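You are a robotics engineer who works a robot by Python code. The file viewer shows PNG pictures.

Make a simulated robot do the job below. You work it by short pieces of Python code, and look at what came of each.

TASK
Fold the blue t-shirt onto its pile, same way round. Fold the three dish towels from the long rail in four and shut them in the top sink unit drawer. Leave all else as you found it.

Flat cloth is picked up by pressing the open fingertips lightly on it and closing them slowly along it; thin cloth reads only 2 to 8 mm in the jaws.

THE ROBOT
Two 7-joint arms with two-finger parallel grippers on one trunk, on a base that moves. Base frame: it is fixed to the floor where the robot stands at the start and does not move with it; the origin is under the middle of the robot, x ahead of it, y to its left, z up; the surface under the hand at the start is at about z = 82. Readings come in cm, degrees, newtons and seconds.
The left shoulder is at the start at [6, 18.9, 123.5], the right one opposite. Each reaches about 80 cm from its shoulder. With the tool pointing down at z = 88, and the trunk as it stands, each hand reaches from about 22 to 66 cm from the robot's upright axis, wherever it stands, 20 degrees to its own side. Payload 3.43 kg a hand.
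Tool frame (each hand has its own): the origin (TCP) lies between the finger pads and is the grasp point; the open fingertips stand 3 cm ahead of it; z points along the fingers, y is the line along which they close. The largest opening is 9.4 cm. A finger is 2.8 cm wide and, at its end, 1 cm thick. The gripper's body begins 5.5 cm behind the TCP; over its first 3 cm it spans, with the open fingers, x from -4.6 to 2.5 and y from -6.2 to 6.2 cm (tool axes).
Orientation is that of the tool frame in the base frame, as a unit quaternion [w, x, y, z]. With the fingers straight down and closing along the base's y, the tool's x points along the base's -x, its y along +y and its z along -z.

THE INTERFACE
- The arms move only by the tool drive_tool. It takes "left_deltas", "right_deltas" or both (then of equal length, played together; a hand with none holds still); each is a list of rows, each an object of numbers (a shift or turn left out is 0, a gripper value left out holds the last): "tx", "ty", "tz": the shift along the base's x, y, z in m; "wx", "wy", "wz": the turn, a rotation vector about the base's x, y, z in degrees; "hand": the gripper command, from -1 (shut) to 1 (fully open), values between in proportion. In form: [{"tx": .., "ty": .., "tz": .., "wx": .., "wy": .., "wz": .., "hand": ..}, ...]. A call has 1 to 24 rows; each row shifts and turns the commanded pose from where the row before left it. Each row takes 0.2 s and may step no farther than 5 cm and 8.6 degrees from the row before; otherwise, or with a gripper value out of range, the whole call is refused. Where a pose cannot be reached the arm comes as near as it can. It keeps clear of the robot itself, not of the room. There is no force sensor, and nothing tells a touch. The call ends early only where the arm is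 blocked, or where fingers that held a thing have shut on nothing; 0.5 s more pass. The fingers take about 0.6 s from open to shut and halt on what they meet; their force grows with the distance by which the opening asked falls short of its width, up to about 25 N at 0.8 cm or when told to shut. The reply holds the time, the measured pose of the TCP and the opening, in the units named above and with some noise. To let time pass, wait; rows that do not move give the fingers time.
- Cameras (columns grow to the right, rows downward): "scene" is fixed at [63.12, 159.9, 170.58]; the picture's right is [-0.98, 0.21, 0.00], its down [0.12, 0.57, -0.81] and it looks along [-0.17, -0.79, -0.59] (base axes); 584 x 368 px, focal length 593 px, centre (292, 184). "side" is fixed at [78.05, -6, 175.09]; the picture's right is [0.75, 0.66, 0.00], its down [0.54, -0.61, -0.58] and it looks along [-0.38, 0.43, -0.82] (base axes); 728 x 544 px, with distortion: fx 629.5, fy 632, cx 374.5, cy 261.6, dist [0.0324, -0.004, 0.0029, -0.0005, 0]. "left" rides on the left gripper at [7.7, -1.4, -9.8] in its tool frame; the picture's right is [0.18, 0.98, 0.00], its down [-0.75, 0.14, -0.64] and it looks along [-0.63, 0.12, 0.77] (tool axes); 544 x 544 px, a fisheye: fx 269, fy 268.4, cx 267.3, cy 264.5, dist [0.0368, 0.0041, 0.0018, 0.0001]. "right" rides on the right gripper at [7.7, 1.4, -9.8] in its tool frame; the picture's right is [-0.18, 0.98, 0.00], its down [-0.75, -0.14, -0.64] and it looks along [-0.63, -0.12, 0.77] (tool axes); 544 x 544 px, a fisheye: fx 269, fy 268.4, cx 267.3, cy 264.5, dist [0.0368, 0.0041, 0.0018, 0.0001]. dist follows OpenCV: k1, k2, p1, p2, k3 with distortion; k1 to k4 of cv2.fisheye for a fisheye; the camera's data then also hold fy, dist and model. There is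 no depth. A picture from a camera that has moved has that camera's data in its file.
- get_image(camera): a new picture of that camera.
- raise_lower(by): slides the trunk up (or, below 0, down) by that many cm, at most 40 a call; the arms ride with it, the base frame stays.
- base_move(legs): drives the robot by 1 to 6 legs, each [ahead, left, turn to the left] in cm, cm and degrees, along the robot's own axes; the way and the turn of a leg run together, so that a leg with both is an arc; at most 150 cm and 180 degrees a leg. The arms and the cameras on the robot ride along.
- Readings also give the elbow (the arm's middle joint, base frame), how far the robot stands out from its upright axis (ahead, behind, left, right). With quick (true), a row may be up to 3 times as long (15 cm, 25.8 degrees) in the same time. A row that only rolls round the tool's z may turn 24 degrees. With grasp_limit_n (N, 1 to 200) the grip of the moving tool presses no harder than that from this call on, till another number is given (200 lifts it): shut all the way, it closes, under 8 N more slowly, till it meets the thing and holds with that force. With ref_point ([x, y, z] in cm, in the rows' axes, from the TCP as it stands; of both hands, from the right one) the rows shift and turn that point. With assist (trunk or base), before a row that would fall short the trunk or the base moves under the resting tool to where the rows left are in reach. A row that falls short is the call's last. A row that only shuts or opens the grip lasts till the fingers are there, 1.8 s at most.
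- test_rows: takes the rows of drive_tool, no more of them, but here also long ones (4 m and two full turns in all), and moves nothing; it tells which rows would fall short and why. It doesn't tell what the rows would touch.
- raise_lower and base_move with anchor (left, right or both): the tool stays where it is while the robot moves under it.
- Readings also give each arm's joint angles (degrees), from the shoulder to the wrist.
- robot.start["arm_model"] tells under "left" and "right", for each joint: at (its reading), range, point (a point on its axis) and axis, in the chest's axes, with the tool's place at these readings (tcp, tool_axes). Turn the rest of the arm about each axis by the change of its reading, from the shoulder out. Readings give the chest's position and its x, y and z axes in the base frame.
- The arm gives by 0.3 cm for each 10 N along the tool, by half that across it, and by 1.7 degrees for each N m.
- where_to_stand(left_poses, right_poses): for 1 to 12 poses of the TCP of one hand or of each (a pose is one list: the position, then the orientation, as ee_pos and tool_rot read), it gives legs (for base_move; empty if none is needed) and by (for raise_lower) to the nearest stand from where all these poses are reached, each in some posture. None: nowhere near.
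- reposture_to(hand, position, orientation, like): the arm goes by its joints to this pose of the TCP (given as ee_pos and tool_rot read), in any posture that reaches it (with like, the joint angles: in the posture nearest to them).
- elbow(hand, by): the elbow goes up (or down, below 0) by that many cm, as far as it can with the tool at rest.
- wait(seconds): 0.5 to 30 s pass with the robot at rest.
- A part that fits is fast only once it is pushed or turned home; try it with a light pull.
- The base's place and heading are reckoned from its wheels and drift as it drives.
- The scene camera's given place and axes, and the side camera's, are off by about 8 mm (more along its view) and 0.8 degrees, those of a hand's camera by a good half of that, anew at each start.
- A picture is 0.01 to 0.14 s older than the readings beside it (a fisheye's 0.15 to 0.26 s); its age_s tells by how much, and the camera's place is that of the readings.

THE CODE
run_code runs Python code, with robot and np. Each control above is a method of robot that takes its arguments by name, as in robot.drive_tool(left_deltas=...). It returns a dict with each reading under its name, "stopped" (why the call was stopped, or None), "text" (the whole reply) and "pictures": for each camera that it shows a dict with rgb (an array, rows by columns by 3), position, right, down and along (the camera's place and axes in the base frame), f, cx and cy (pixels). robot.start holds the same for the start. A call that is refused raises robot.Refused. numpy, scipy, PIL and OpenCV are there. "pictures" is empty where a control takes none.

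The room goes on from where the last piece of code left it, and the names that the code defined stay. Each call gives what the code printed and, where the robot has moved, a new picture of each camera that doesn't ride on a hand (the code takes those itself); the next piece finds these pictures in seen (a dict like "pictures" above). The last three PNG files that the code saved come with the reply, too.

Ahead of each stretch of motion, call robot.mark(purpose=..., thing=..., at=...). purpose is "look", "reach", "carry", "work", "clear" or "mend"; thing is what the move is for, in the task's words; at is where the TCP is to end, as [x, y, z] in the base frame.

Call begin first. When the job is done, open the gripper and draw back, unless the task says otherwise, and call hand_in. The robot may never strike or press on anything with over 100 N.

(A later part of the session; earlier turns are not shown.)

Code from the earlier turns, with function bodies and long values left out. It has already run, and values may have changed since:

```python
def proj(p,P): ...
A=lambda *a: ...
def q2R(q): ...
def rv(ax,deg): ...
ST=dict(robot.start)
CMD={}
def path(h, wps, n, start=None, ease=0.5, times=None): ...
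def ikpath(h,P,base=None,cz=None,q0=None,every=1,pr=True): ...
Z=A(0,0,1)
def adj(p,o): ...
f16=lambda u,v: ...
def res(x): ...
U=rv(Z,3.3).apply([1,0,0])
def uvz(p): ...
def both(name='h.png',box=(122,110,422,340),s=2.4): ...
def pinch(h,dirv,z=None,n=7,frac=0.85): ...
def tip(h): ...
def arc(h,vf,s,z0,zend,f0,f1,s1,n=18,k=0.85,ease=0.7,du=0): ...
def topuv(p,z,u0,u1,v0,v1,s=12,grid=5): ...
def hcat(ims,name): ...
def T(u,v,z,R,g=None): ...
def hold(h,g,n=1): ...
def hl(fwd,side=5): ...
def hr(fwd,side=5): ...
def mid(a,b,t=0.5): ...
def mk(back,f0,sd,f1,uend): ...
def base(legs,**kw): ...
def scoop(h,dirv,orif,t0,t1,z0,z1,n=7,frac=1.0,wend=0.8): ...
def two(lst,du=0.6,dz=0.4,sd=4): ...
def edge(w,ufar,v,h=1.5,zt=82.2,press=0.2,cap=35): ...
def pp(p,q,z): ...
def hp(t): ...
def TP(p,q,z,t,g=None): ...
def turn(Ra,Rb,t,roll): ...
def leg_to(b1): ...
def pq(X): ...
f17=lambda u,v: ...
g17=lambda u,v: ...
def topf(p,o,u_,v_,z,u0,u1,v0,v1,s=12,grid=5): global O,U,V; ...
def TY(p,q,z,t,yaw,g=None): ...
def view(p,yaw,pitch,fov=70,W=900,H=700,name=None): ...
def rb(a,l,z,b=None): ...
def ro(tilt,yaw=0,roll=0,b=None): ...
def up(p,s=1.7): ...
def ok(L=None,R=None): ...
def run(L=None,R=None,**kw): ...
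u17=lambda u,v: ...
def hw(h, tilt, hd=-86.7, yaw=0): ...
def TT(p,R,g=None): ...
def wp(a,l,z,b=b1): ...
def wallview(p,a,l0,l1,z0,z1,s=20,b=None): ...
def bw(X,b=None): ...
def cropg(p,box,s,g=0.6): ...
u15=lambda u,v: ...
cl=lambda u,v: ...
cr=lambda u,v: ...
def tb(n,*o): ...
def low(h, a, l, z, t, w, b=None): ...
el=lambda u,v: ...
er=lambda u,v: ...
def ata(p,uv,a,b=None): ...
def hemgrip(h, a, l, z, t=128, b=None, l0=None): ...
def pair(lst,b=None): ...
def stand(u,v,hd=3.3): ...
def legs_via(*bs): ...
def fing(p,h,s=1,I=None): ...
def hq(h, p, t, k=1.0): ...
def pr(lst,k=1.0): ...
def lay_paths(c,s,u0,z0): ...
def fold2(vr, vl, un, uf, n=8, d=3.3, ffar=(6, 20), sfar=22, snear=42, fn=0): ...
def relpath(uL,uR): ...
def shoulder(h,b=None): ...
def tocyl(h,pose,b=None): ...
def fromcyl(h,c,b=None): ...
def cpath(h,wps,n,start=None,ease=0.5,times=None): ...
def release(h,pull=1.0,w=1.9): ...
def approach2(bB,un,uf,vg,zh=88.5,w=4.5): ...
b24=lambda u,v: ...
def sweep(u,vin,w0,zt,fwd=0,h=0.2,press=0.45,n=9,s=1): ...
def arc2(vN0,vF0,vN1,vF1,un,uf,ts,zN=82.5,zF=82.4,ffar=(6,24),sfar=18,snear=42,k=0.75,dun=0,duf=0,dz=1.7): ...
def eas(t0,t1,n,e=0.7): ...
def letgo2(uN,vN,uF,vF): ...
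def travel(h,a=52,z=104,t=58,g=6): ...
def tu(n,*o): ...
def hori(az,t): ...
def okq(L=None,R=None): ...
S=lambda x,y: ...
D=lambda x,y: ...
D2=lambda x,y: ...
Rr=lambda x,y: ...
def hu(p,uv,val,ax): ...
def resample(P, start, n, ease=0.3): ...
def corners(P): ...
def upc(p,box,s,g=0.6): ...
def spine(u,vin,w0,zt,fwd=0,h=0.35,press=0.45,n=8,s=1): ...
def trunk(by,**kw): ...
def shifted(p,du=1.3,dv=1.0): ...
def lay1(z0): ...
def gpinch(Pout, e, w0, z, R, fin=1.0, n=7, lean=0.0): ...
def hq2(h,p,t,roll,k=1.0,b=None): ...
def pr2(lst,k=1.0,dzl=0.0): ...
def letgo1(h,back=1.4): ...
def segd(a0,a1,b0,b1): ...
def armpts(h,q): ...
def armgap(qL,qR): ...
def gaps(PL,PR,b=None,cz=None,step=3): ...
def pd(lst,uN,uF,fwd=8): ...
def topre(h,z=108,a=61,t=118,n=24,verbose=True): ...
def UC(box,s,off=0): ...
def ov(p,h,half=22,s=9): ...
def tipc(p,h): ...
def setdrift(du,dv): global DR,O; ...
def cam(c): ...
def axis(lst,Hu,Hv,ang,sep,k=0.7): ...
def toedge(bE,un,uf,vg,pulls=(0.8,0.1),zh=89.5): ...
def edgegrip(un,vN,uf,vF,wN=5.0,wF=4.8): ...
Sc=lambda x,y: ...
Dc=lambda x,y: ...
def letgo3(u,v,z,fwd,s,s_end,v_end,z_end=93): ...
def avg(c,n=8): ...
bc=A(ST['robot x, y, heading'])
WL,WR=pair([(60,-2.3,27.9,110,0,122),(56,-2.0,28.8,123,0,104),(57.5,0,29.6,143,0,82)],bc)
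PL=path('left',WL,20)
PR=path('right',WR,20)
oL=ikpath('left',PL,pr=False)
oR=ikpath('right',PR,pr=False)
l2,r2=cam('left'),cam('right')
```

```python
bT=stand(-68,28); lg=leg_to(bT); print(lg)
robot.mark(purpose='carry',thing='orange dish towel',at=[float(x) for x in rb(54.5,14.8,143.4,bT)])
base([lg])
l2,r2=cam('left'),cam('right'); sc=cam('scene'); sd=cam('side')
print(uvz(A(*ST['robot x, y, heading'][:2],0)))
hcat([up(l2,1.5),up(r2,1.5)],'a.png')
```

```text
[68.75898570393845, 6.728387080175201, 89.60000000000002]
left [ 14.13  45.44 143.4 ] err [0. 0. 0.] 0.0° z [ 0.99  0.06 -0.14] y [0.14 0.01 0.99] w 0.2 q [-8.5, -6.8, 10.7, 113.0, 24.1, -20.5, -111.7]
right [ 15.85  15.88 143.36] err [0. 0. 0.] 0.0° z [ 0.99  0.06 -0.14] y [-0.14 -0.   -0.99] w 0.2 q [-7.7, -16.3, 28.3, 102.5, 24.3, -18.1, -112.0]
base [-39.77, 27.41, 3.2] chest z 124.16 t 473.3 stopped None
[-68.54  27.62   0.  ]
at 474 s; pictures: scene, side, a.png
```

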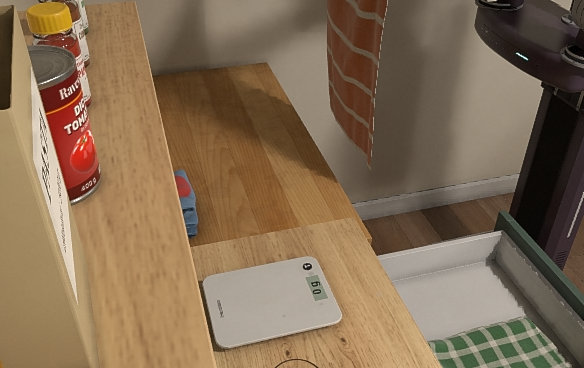

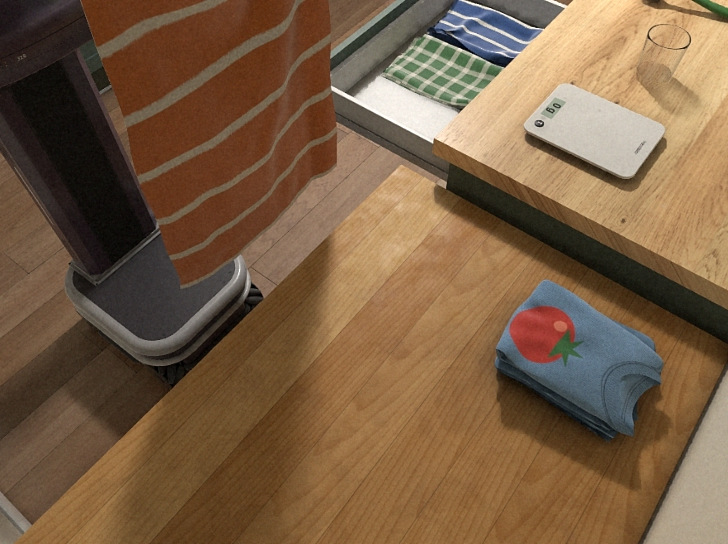

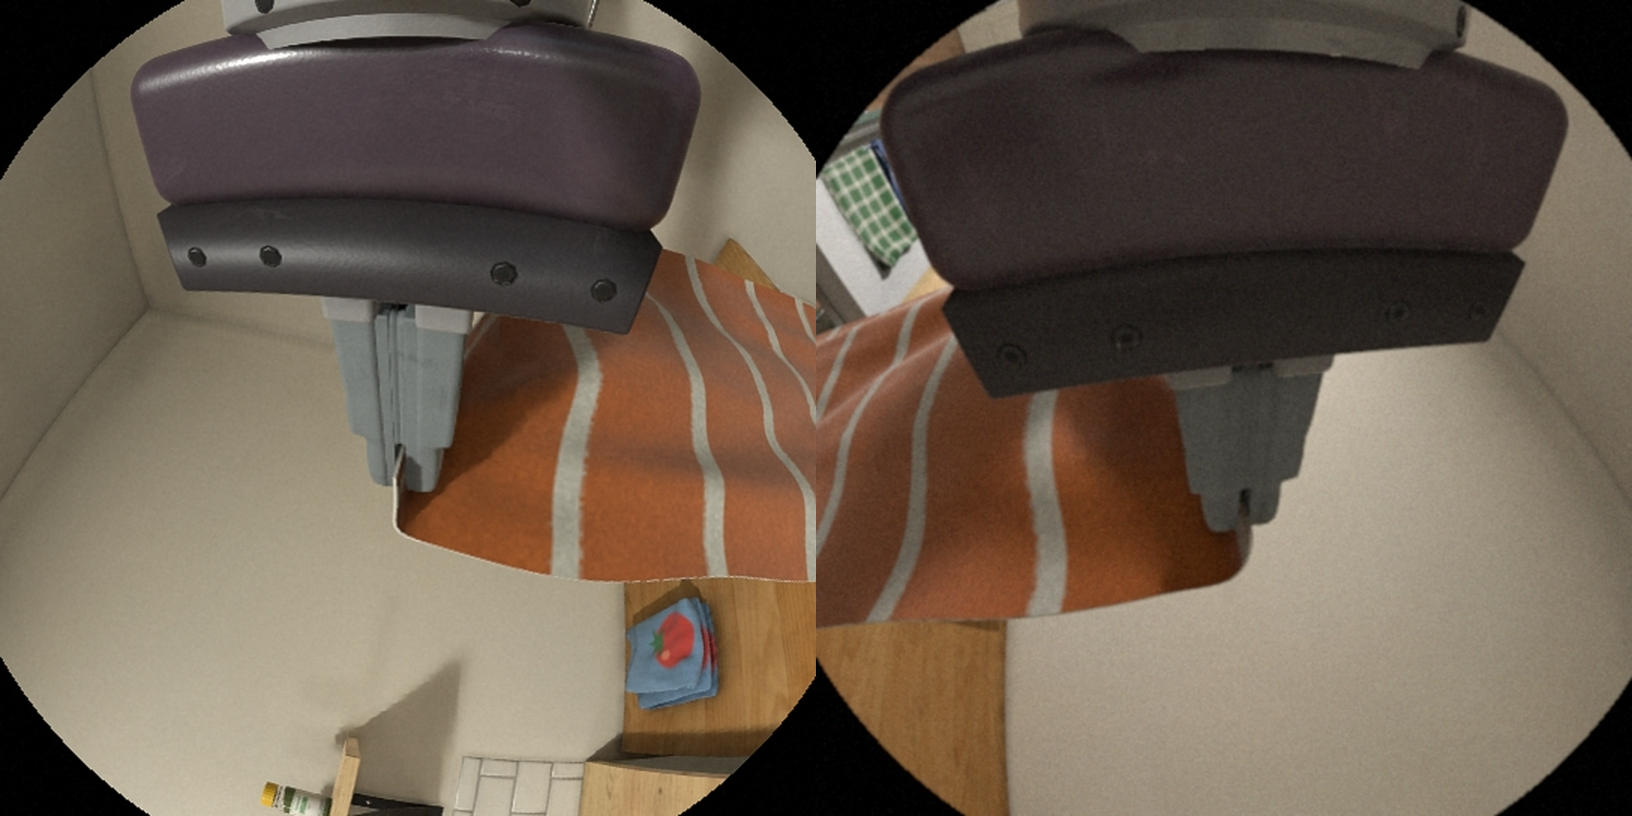

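```python
import time
time.sleep(2)
sc=cam('scene'); sd=cam('side'); l2,r2=cam('left'),cam('right')
hcat([cropg(sc,(300,60,400,190),6,0.8),cropg(sd,(160,130,360,310),5,0.8)],'a.png')
hcat([upc(l2,(200,180,400,400),4),upc(r2,(170,200,370,420),4)],'b.png')
```

```text
at 476 s; pictures: a.png, b.png
```

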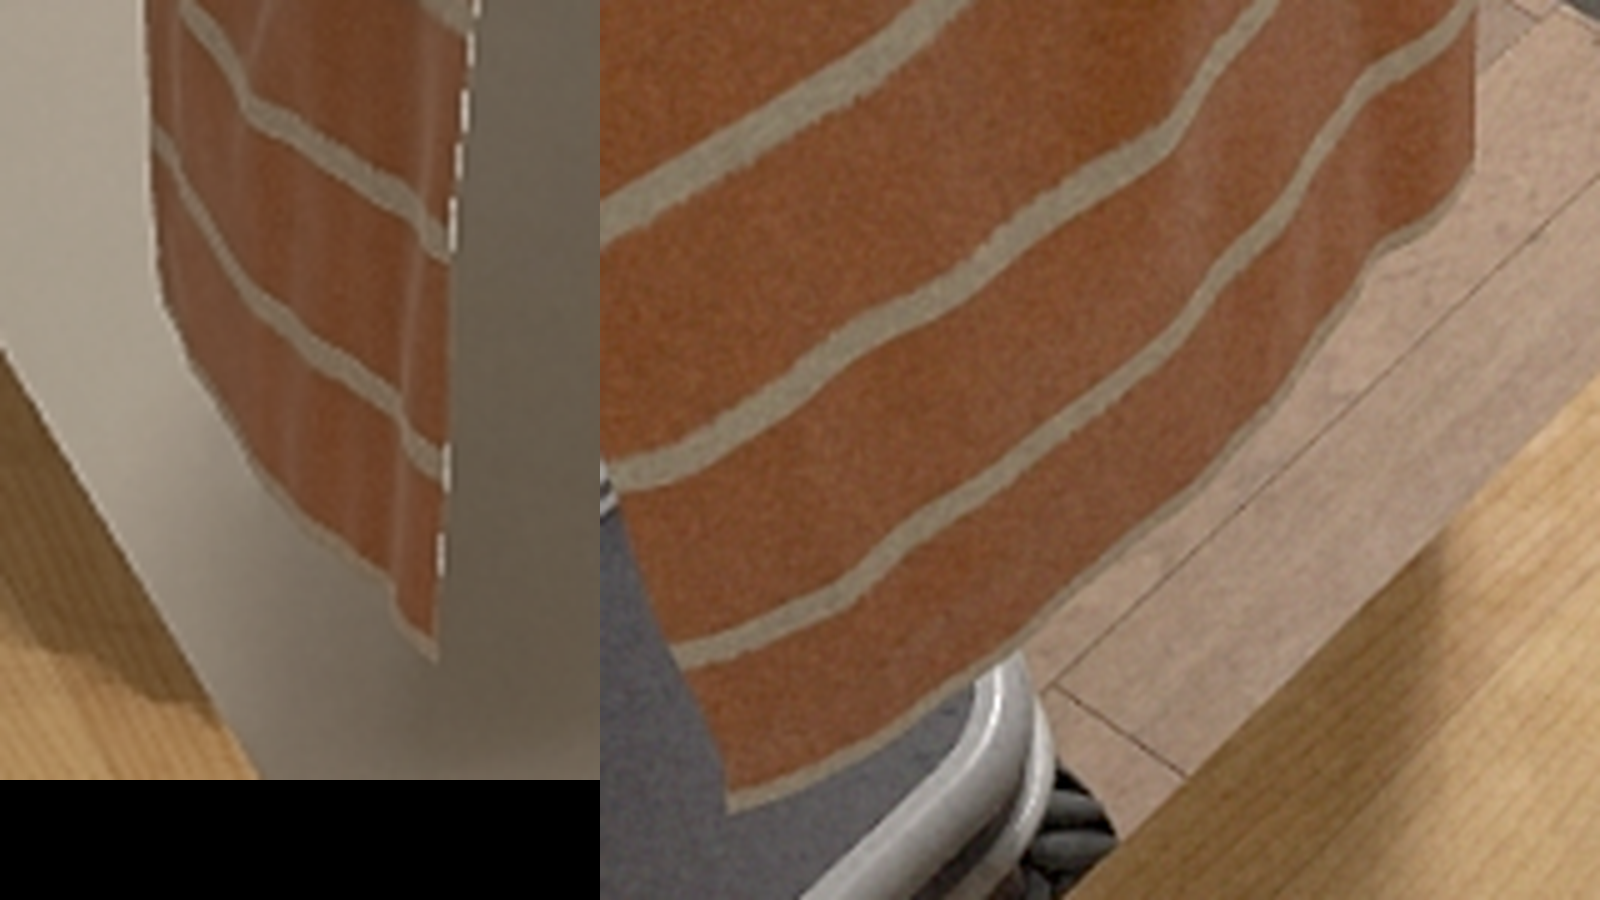

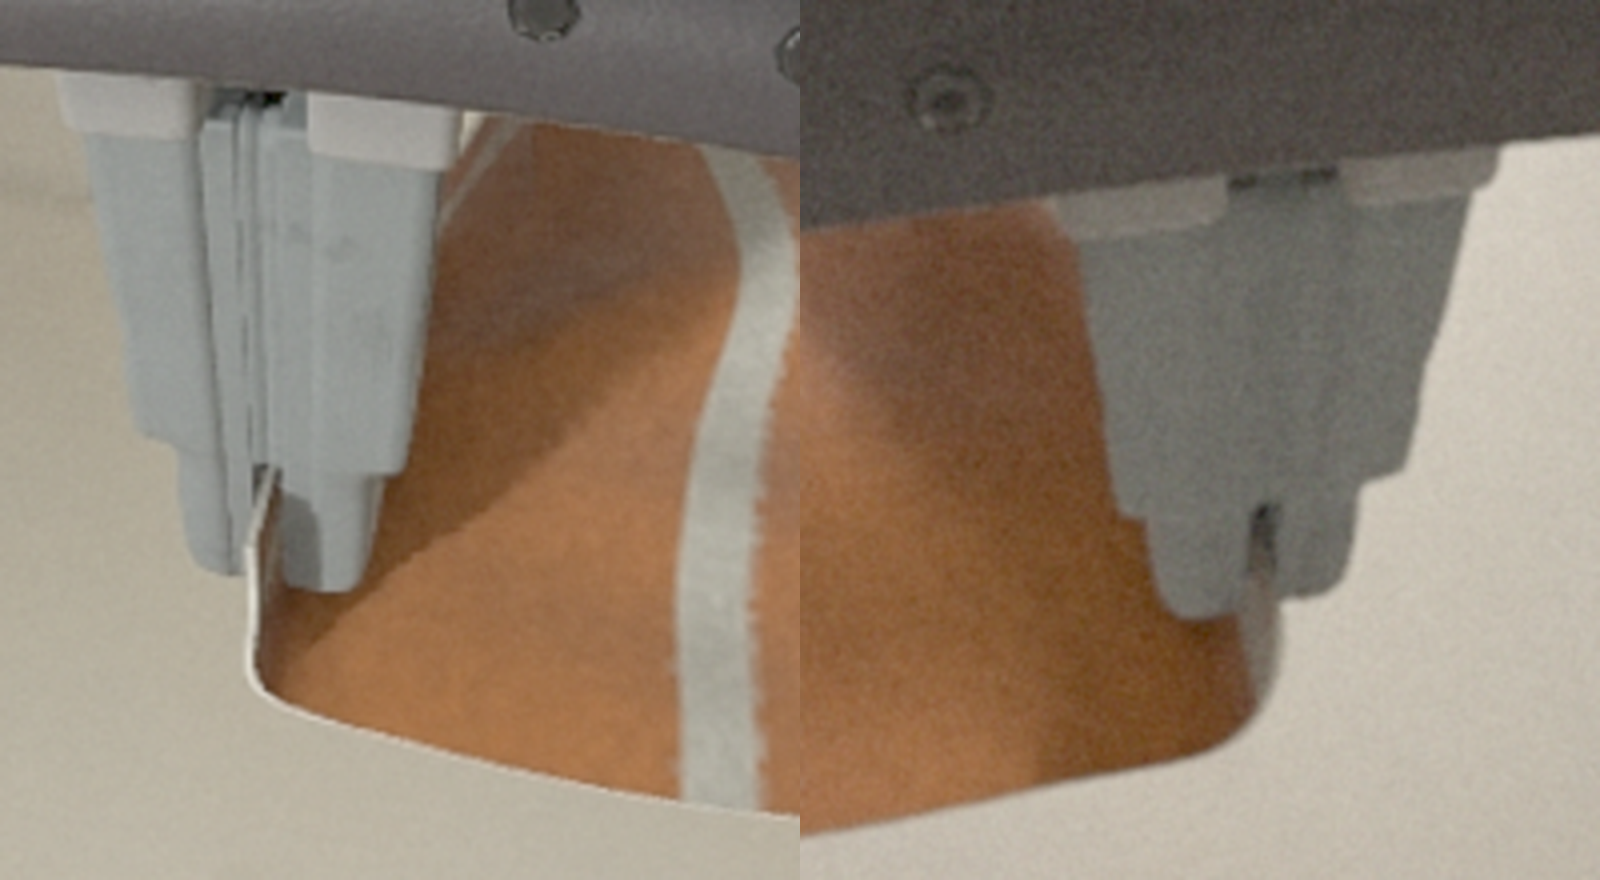

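```python
def CC(box,s,off=0): return lambda x,y:(box[0]+(x-off+.5)/s-.5,box[1]+(y+.5)/s-.5)
fs=CC((300,60),6); fd=CC((160,130),5,600)
X1=tu('left corner',(sc,fs(436,660)),(sd,fd(1474,175)))
X2=tu('right corner',(sc,fs(160,300)),(sd,fd(728,812)))
print(np.linalg.norm(X1-X2))
for h in('left','right'): print(uvz(A(ST[h+'_ee_pos'])+3*q2R(ST[h+'_tool_rot']).as_matrix()[:,2]))
# hem polyline at the hem height
pts=[(728,812),(800,790),(880,745),(950,695),(1020,645),(1100,570),(1190,495),(1270,410),(1330,330),(1380,260),(1420,238),(1474,175)]
zz=np.linspace(uvz(X2)[2],uvz(X1)[2],len(pts))
Hm=np.array([hu(sd,fd(*p),z,2) for p,z in zip(pts,zz)]); print(Hm, np.linalg.norm(np.diff(Hm,axis=0),axis=1).sum())
```

```text
left corner [-9.6 44.6 90. ] [0.16, 0.16]
right corner [-11.    9.1  87.9] [1.05, 1.05]
35.630416781171675
[-10.72  42.51 142.98]
[-10.7   12.93 142.95]
[[-12.3   9.2  87.9]
 [-10.9  11.1  88.1]
 [ -9.9  13.9  88.3]
 [ -9.4  16.7  88.5]
 [ -8.8  19.5  88.7]
 [ -8.7  23.3  88.9]
 [ -8.3  27.5  89.1]
 [ -8.5  31.9  89.2]
 [ -9.1  35.9  89.4]
 [ -9.8  39.4  89.6]
 [ -9.2  41.   89.8]
 [ -9.5  44.5  90. ]] 36.36991748244693
at 476 s; pictures: none, as the robot has not moved
```

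```python
ROLL={'left':-90,'right':90}
WL,WR=pr2([(-10.8,27.7,30.8,127,80)],k=0.7,dzl=-0.1)
PL=path('left',WL,9); PR=path('right',WR,9)
print(ok(PL,PR),gaps(PL,PR))
robot.mark(purpose='carry',thing='orange dish towel',at=[float(x) for x in PL[-1][0]+22*U])
run(PL,PR)
base([leg_to(stand(-46.3,27.7))])
sc=cam('scene'); sd=cam('side'); l2,r2=cam('left'),cam('right')
hcat([up(l2,1.5),up(r2,1.5)],'a.png')
print(uvz(A(*ST['robot x, y, heading'][:2],0)))
```

```text
True [(29.8, np.float64(0.0)), (30.4, np.float64(0.0)), (31.3, np.float64(0.0))]
left [ 13.92  46.09 127.58] err [-0.11 -0.07 -0.04] 0.4° z [ 0.98  0.02 -0.18] y [0.18 0.01 0.98] w 0.2 q [-5.5, 1.8, 27.0, 120.0, 4.1, -48.7, -91.9]
right [ 15.74  15.16 127.38] err [-0.08  0.03 -0.04] 0.3° z [ 0.98  0.1  -0.17] y [-0.18 -0.   -0.98] w 0.2 q [-4.7, -0.8, 31.8, 117.3, 2.7, -48.3, -90.7]
base [-39.76, 27.41, 3.2] chest z 124.51 t 478.1 stopped None
left [ 36.01  47.65 127.68] err [0. 0. 0.] 0.0° z [ 0.98  0.01 -0.18] y [0.18 0.01 0.98] w 0.2 q [-5.0, 1.7, 27.0, 120.1, 2.6, -48.8, -90.7]
right [ 37.84  16.59 127.43] err [0. 0. 0.] 0.0° z [ 0.98  0.1  -0.17] y [-0.17 -0.01 -0.99] w 0.2 q [-4.7, -0.8, 32.0, 117.3, 2.7, -48.8, -90.9]
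base [-16.85, 29.37, 3.4] chest z 124.52 t 480.5 stopped None
[-45.54  28.25   0.  ]
at 481 s; pictures: scene, side, a.png
```

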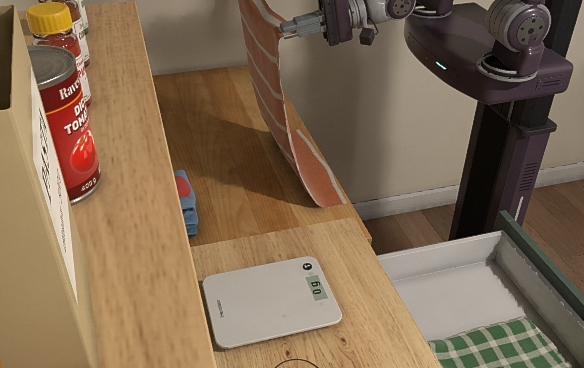

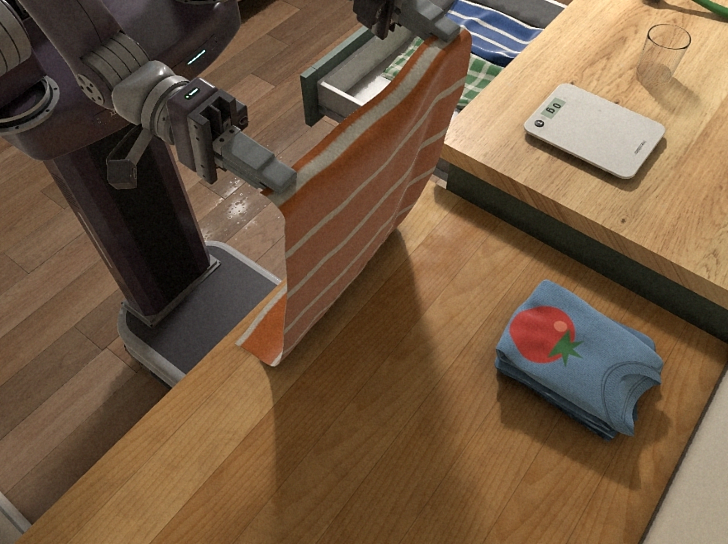

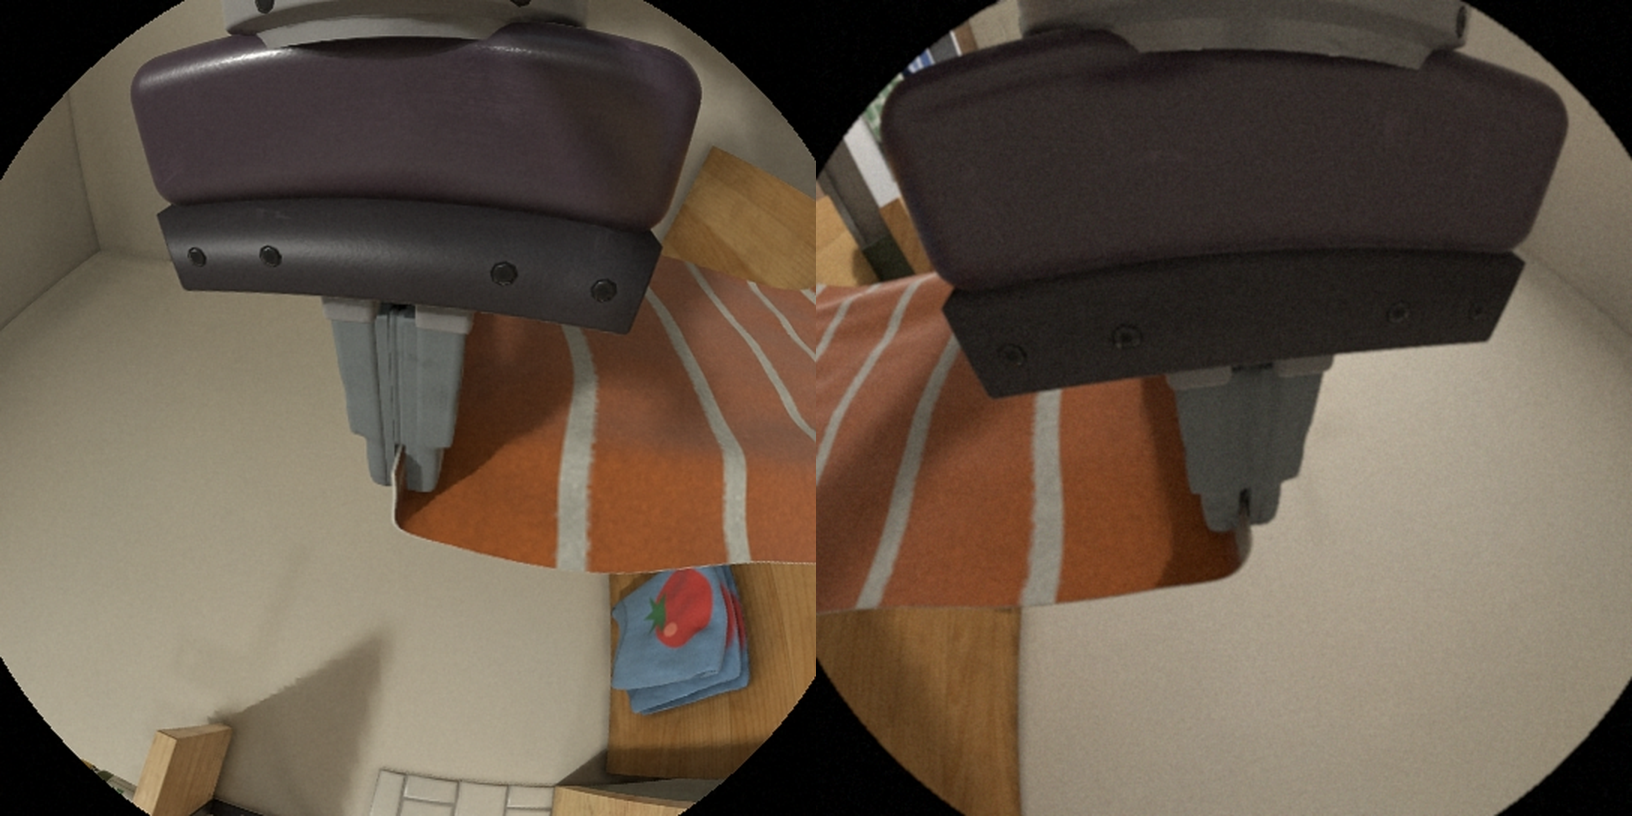

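```python
hcat([ov(sd,'left'),ov(sd,'right'),ov(sc,'left')],'a.png')
print(tipc(sd,'left'),tipc(sd,'right'),tipc(sc,'left'))
hcat([topuv(sd,82.3,-10,20,0,55,14),topuv(sc,82.4,-10,20,0,55,14)],'b.png')
```

```text
[[443.6  36.3]
 [447.8  22.2]
 [435.3  31.8]
 [431.4  45.9]] [[264.6 184.7]
 [265.  197.2]
 [281.  181.6]
 [281.1 168.8]] [[288.   34.5]
 [286.1  23.9]
 [283.2  18.9]
 [285.1  29.3]]
at 481 s; pictures: a.png, b.png
```

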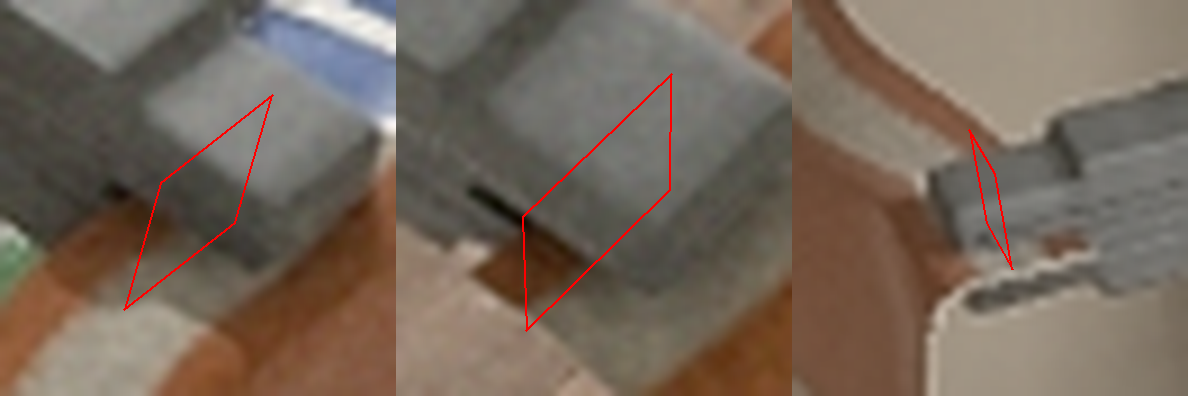

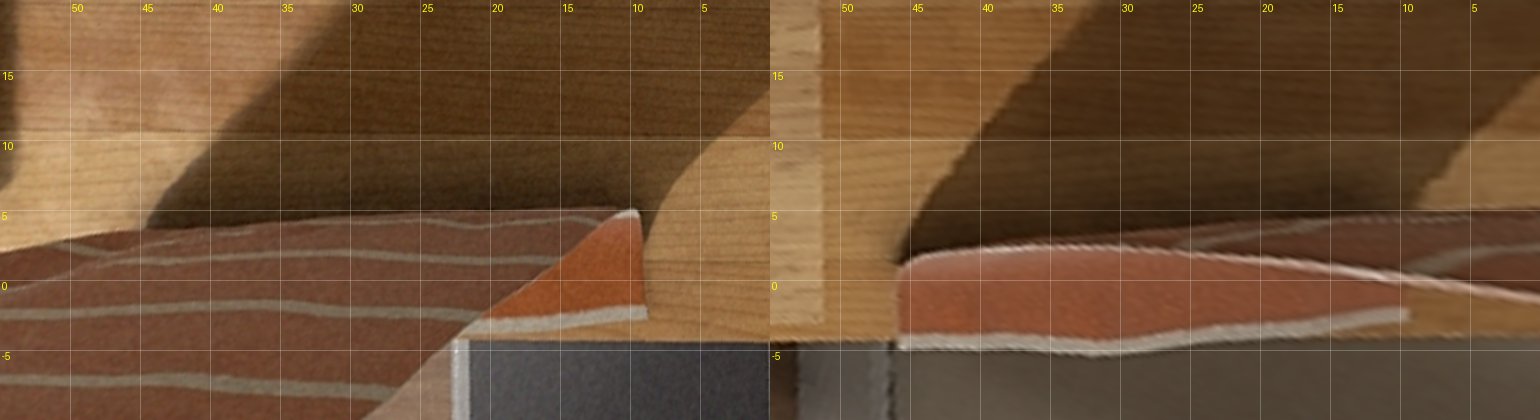

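```python
def tipm(h): return A(ST[h+'_ee_pos'])+3*q2R(ST[h+'_tool_rot']).as_matrix()[:,2]
pl=proj(sd,[tipm('left')])[0]; pr_=proj(sd,[tipm('right')])[0]; ps=proj(sc,[tipm('left')])[0]
print(uvz(tipm('left')),uvz(tipm('right')))
print(hu(sd,pl+A(12.4,2.7),tipm('left')[2],2),hu(sd,pr_+A(14.2,1.8),tipm('right')[2],2),hu(sc,ps+A(-5,2.5),tipm('left')[2],2))
tu('L',(sd,pl+A(12.4,2.7)),(sc,ps+A(-5,2.5)))
hcat([cropg(sc,(265,0,335,55),12,0.8),cropg(sd,(400,0,480,60),10,0.8)],'a.png')
```

```text
[ 11.23  43.32 127.15] [ 11.27  12.49 126.92]
[ 12.8  43.8 127.2] [ 12.6  13.2 126.9] [ 12.5  44.3 127.2]
L [ 12.5  44.1 127. ] [0.11, 0.11]
at 481 s; pictures: a.png
```

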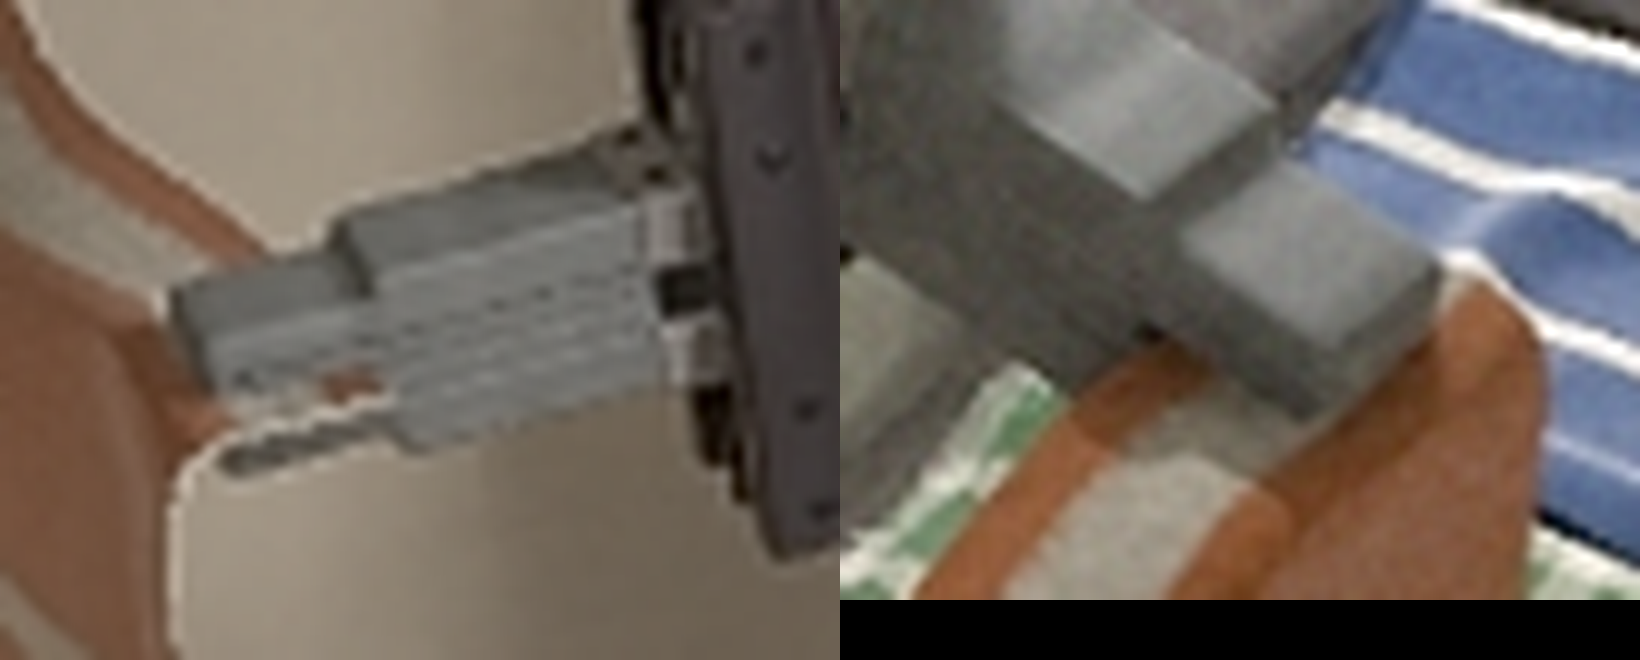

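```python
setdrift(1.35,0.7)
print(uvz(tipm('left')),uvz(tipm('right')),uvz(A(*ST['robot x, y, heading'][:2],0)))
WL,WR=pr2([(16.6,28.3,31.1,127.2,80,0.2)],k=0.7,dzl=0.0)
PL=path('left',WL,6,ease=0.4); PR=path('right',WR,6,ease=0.4)
robot.mark(purpose='work',thing='orange dish towel',at=[float(x) for x in PL[-1][0]])
run(PL,PR)
sc=cam('scene'); sd=cam('side')
hcat([topuv(sd,82.3,-10,20,0,55,14),topuv(sc,82.4,-10,20,0,55,14)],'b.png')
```

```text
[ 12.58  44.02 127.15] [ 12.62  13.19 126.92] [-44.19  28.95   0.  ]
left [ 40.27  47.7  127.89] err [ 0.04 -0.03 -0.03] 0.3° z [ 0.98  0.01 -0.18] y [0.18 0.01 0.98] w 0.2 q [-4.6, 8.2, 25.0, 111.5, 2.3, -44.7, -90.7]
right [ 41.7   16.41 127.46] err [ 0.07  0.   -0.06] 0.4° z [ 0.98  0.1  -0.17] y [-0.17 -0.01 -0.99] w 0.2 q [-3.7, 5.3, 30.2, 109.7, 2.1, -45.4, -90.6]
base [-16.86, 29.37, 3.4] chest z 124.54 t 482.5 stopped None
at 483 s; pictures: scene, side, b.png
```

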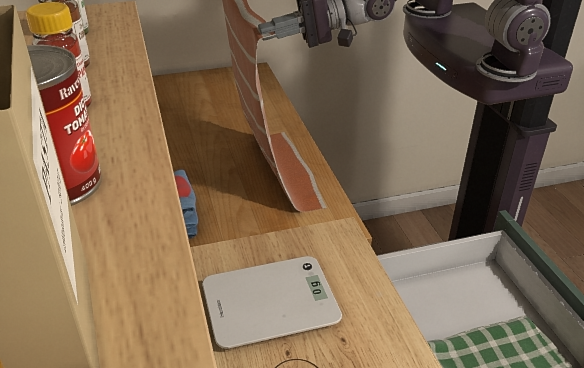

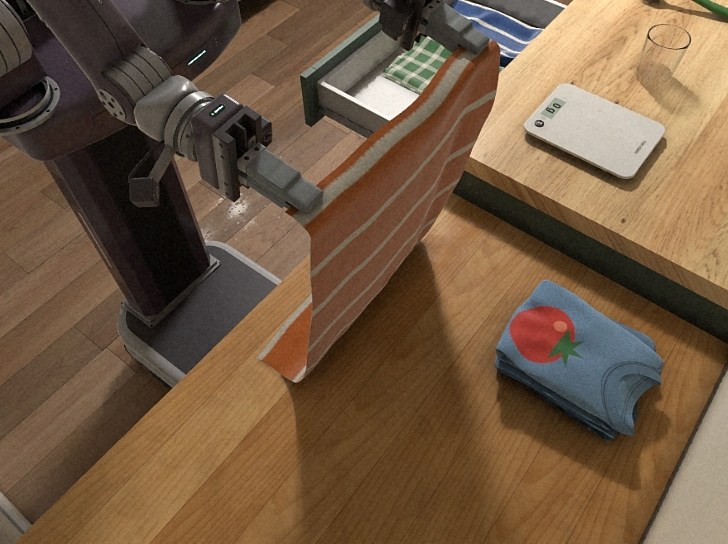

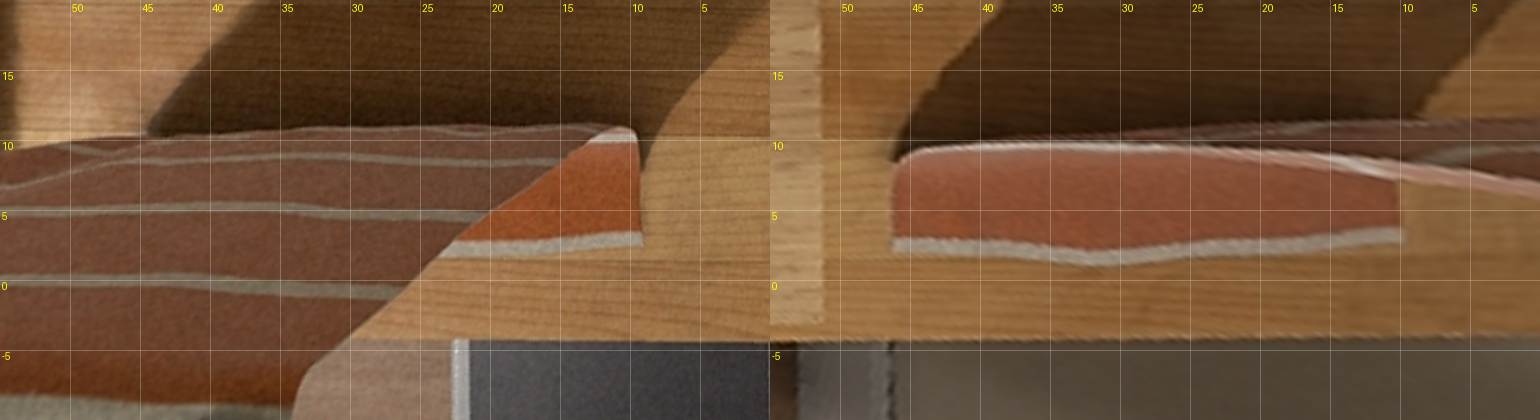

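```python
Hu,Hv=2.2,27.9
WL,WR=axis([(18,119.8,78,0.2),(23.3,113,76,0.1),(27.6,107.2,74,0)],Hu,Hv,0.6,31.2)
PL=path('left',WL,12); PR=path('right',WR,12)
print(ok(PL,PR),gaps(PL,PR))
robot.mark(purpose='work',thing='orange dish towel',at=[float(x) for x in PL[-1][0]])
run(PL,PR)
sc=cam('scene'); sd=cam('side')
hcat([topuv(sd,82.3,-10,40,0,55,14),topuv(sc,82.4,-10,40,0,55,14)],'b.png')
```

```text
True [(31.8, np.float64(0.0)), (31.8, np.float64(0.0)), (31.8, np.float64(0.0)), (31.7, np.float64(0.0))]
left [ 53.14  48.34 108.15] err [ 0.02 -0.04 -0.08] 0.1° z [ 0.96  0.02 -0.27] y [0.27 0.02 0.96] w 0.2 q [-3.7, 50.2, 23.2, 75.0, 1.8, -42.6, -90.2]
right [ 55.31  17.12 107.76] err [ 0.06  0.06 -0.07] 0.3° z [ 0.96  0.08 -0.28] y [-0.28 -0.02 -0.96] w 0.2 q [-2.7, 49.3, 27.0, 71.1, 1.6, -41.5, -90.6]
base [-16.86, 29.37, 3.4] chest z 123.81 t 486.4 stopped None
at 487 s; pictures: scene, side, b.png
```

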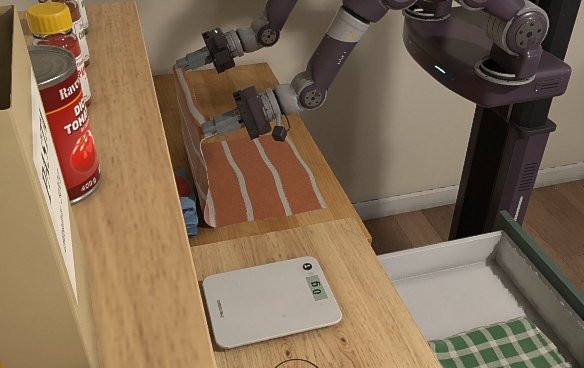

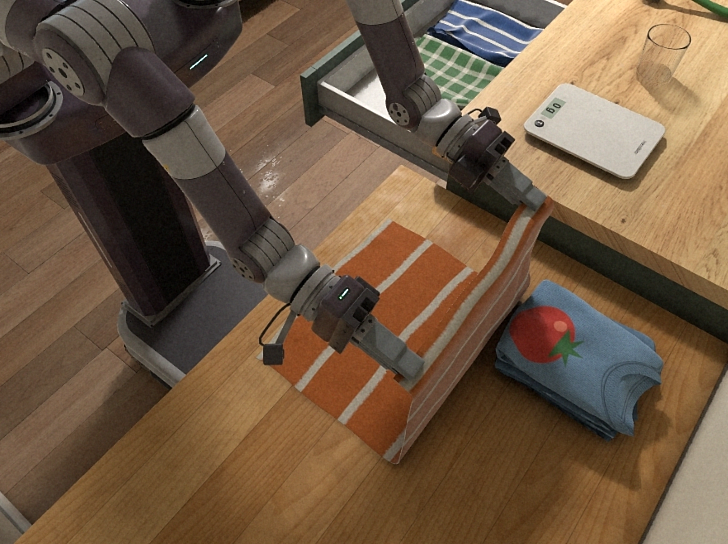

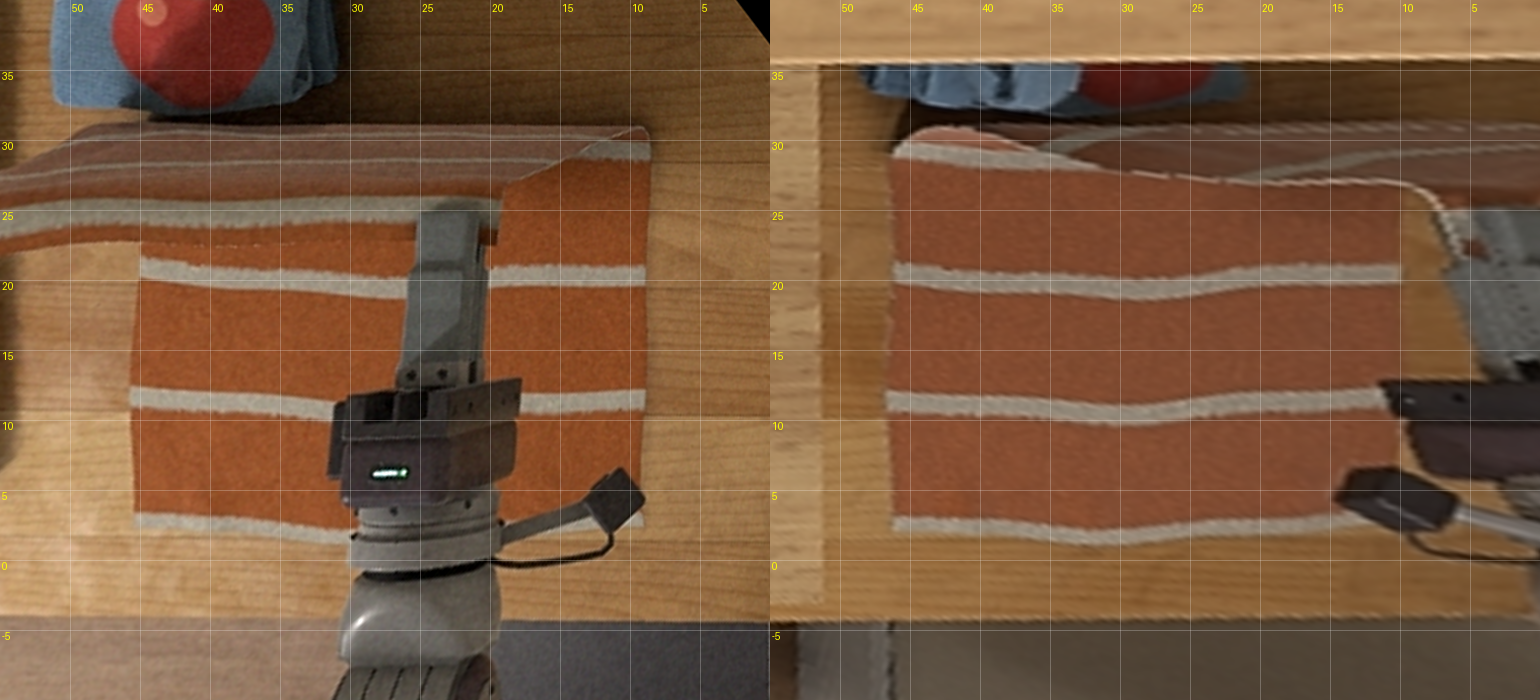

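```python
Hu,Hv=2.25,27.6
WL,WR=pr2([(Hu+s,Hv,31.3,z,t,0) for s,z,t in((19.5,103.0,71),(10.3,95.8,67),(4.6,88.6,62),(2.8,83.8,58))],k=0.6)
PL=path('left',WL,19); PR=path('right',WR,19)
print(ok(PL,PR),gaps(PL,PR),corners(PL).reshape(-1,3)[:,2].min(),corners(PR).reshape(-1,3)[:,2].min())
robot.mark(purpose='work',thing='orange dish towel',at=[float(x) for x in PL[-1][0]])
run(PL,PR)
sc=cam('scene'); sd=cam('side'); l2,r2=cam('left'),cam('right')
hcat([topuv(sd,82.6,-10,40,0,55,14),topuv(sc,82.6,-10,40,0,55,14)],'b.png')
hcat([up(l2,1.5),up(r2,1.5)],'a.png')
```

```text
True [(31.7, np.float64(0.0)), (31.8, np.float64(0.0)), (31.8, np.float64(0.0)), (31.8, np.float64(0.0)), (31.9, np.float64(0.0)), (31.9, np.float64(0.0)), (31.9, np.float64(0.0))] 81.41717108949949 81.04078787652331
left [28.92 46.45 85.58] err [-0.03 -0.04 -0.01] 0.3° z [ 0.85 -0.01 -0.53] y [0.53 0.03 0.85] w 0.2 q [-7.4, 60.2, 48.2, 87.3, 3.2, -73.9, -87.1]
right [30.72 15.   85.16] err [-0.04 -0.02 -0.03] 0.4° z [ 0.85  0.08 -0.53] y [-0.53 -0.03 -0.85] w 0.2 q [-3.7, 58.8, 52.4, 83.6, 1.7, -73.1, -88.4]
base [-16.86, 29.37, 3.4] chest z 123.81 t 491.5 stopped None
at 492 s; pictures: scene, side, b.png, a.png
```

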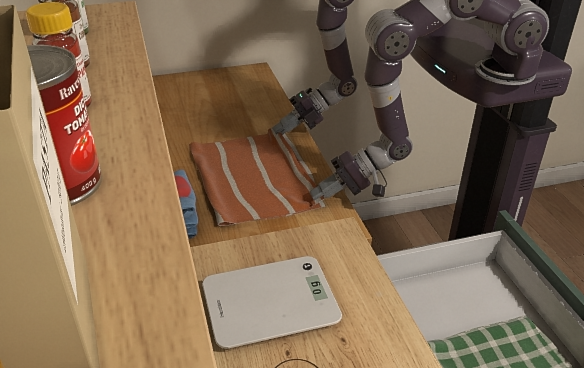

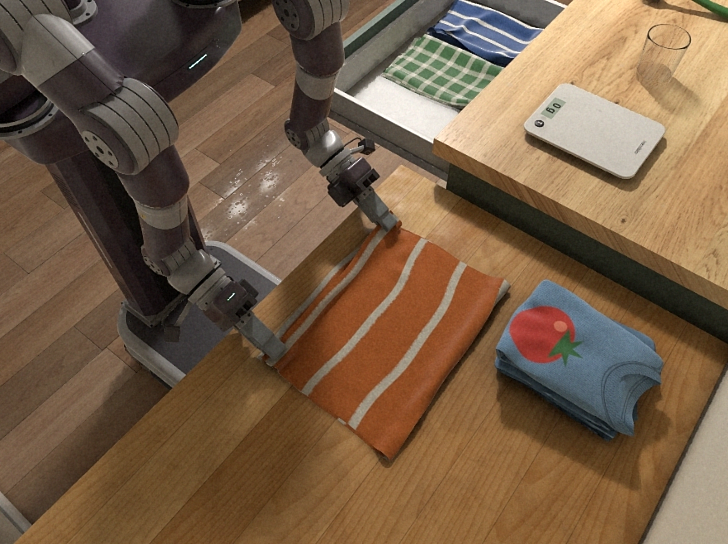

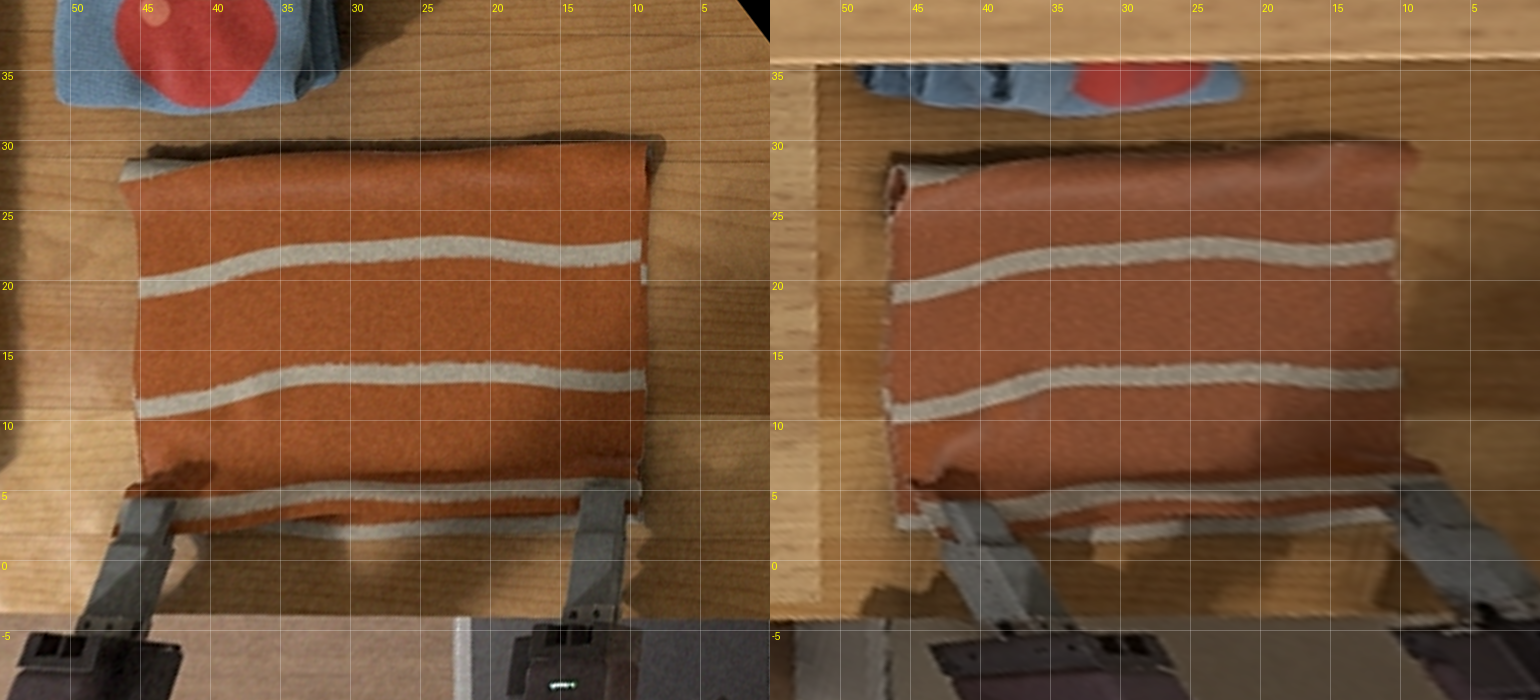

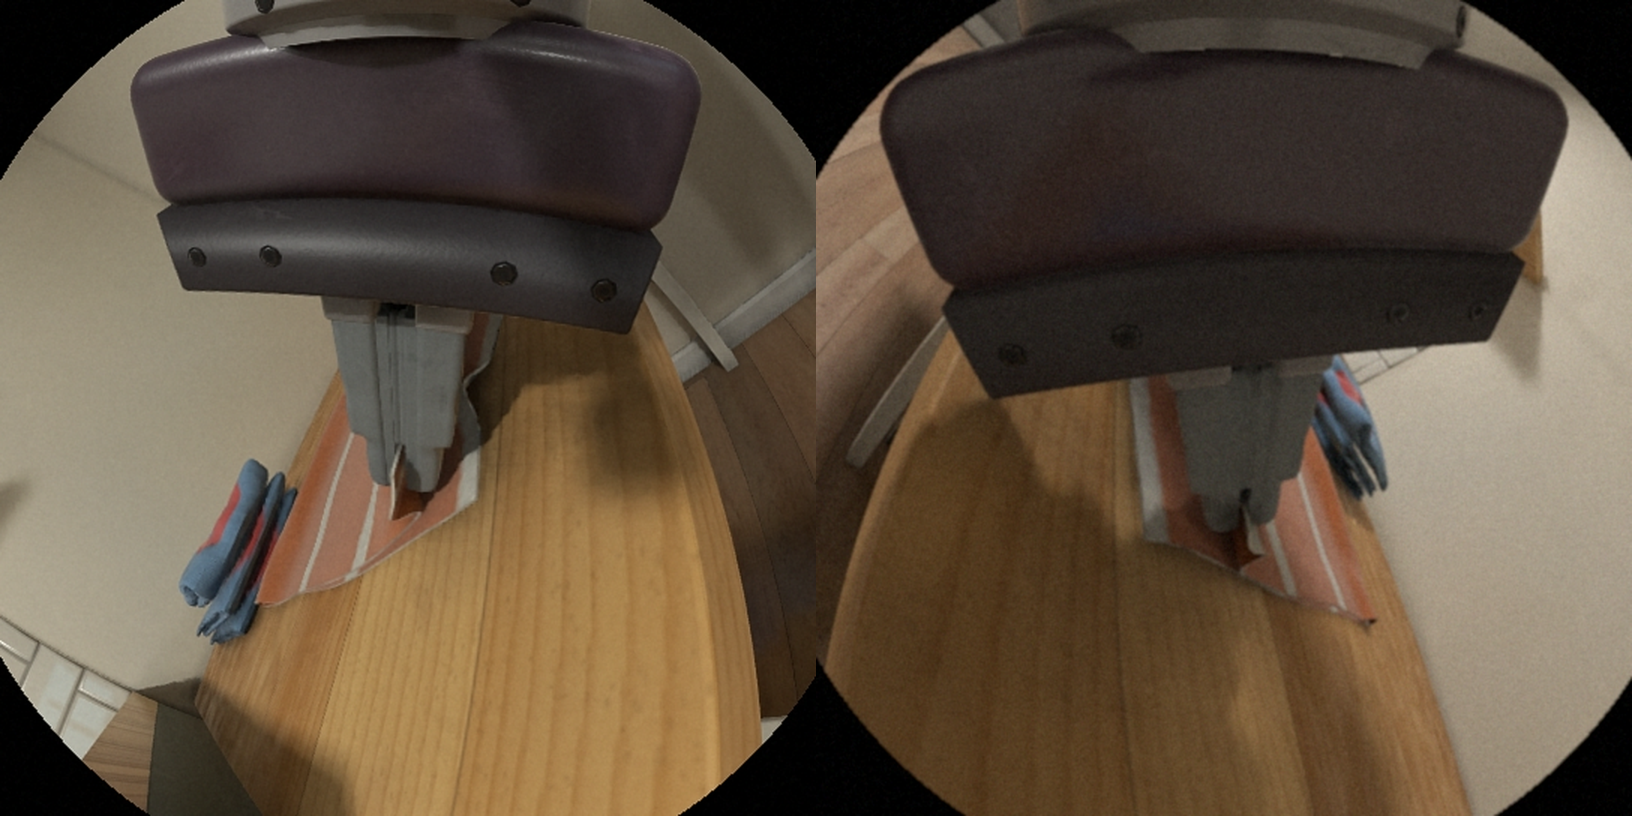

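```python
f=UC((0,0),1.5); g=UC((0,0),1.5,816)
print('legs',hu(l2,f(730,366),0,2),hu(r2,g(856,465),0,2))
print({k:v for k,v in ST.items() if 'stand' in k or 'out' in k})
un,uf,vg=4.9,25.9,11.0
bE=stand(-26.8,vg-7.5,20.3)
PL,PR=toedge(bE,un,uf,vg,(0.0,0.3))
print(gaps(PL,PR) if PL and PR else None)
```

```text
legs [  1.7 -31.5   0. ] [ 0.9 52.4  0. ]
{'stands out': [51.0, 25.0, 26.0, 28.0], "left joints allow a turn about the tool's z of": [80.0, -260.0], "right joints allow a turn about the tool's z of": [260.0, -80.0], 'right hand out of reach, approached as far as the arm can': 'row 13 (row 13: joint 2 at its end (1 is at the shoulder); short by 0.8 cm and 7.0 degrees)'}
left 0.3 3.5 [2.6 6.4] min z 86.5
right 0.3 3.5 [2.6 7.6] min z 86.2
[(31.9, np.float64(0.0)), (32.0, np.float64(0.0)), (30.8, np.float64(0.0)), (26.6, np.float64(0.0)), (22.7, np.float64(0.0)), (19.6, np.float64(0.0)), (18.2, np.float64(0.0)), (15.3, np.float64(0.0))]
at 492 s; pictures: scene, side
```

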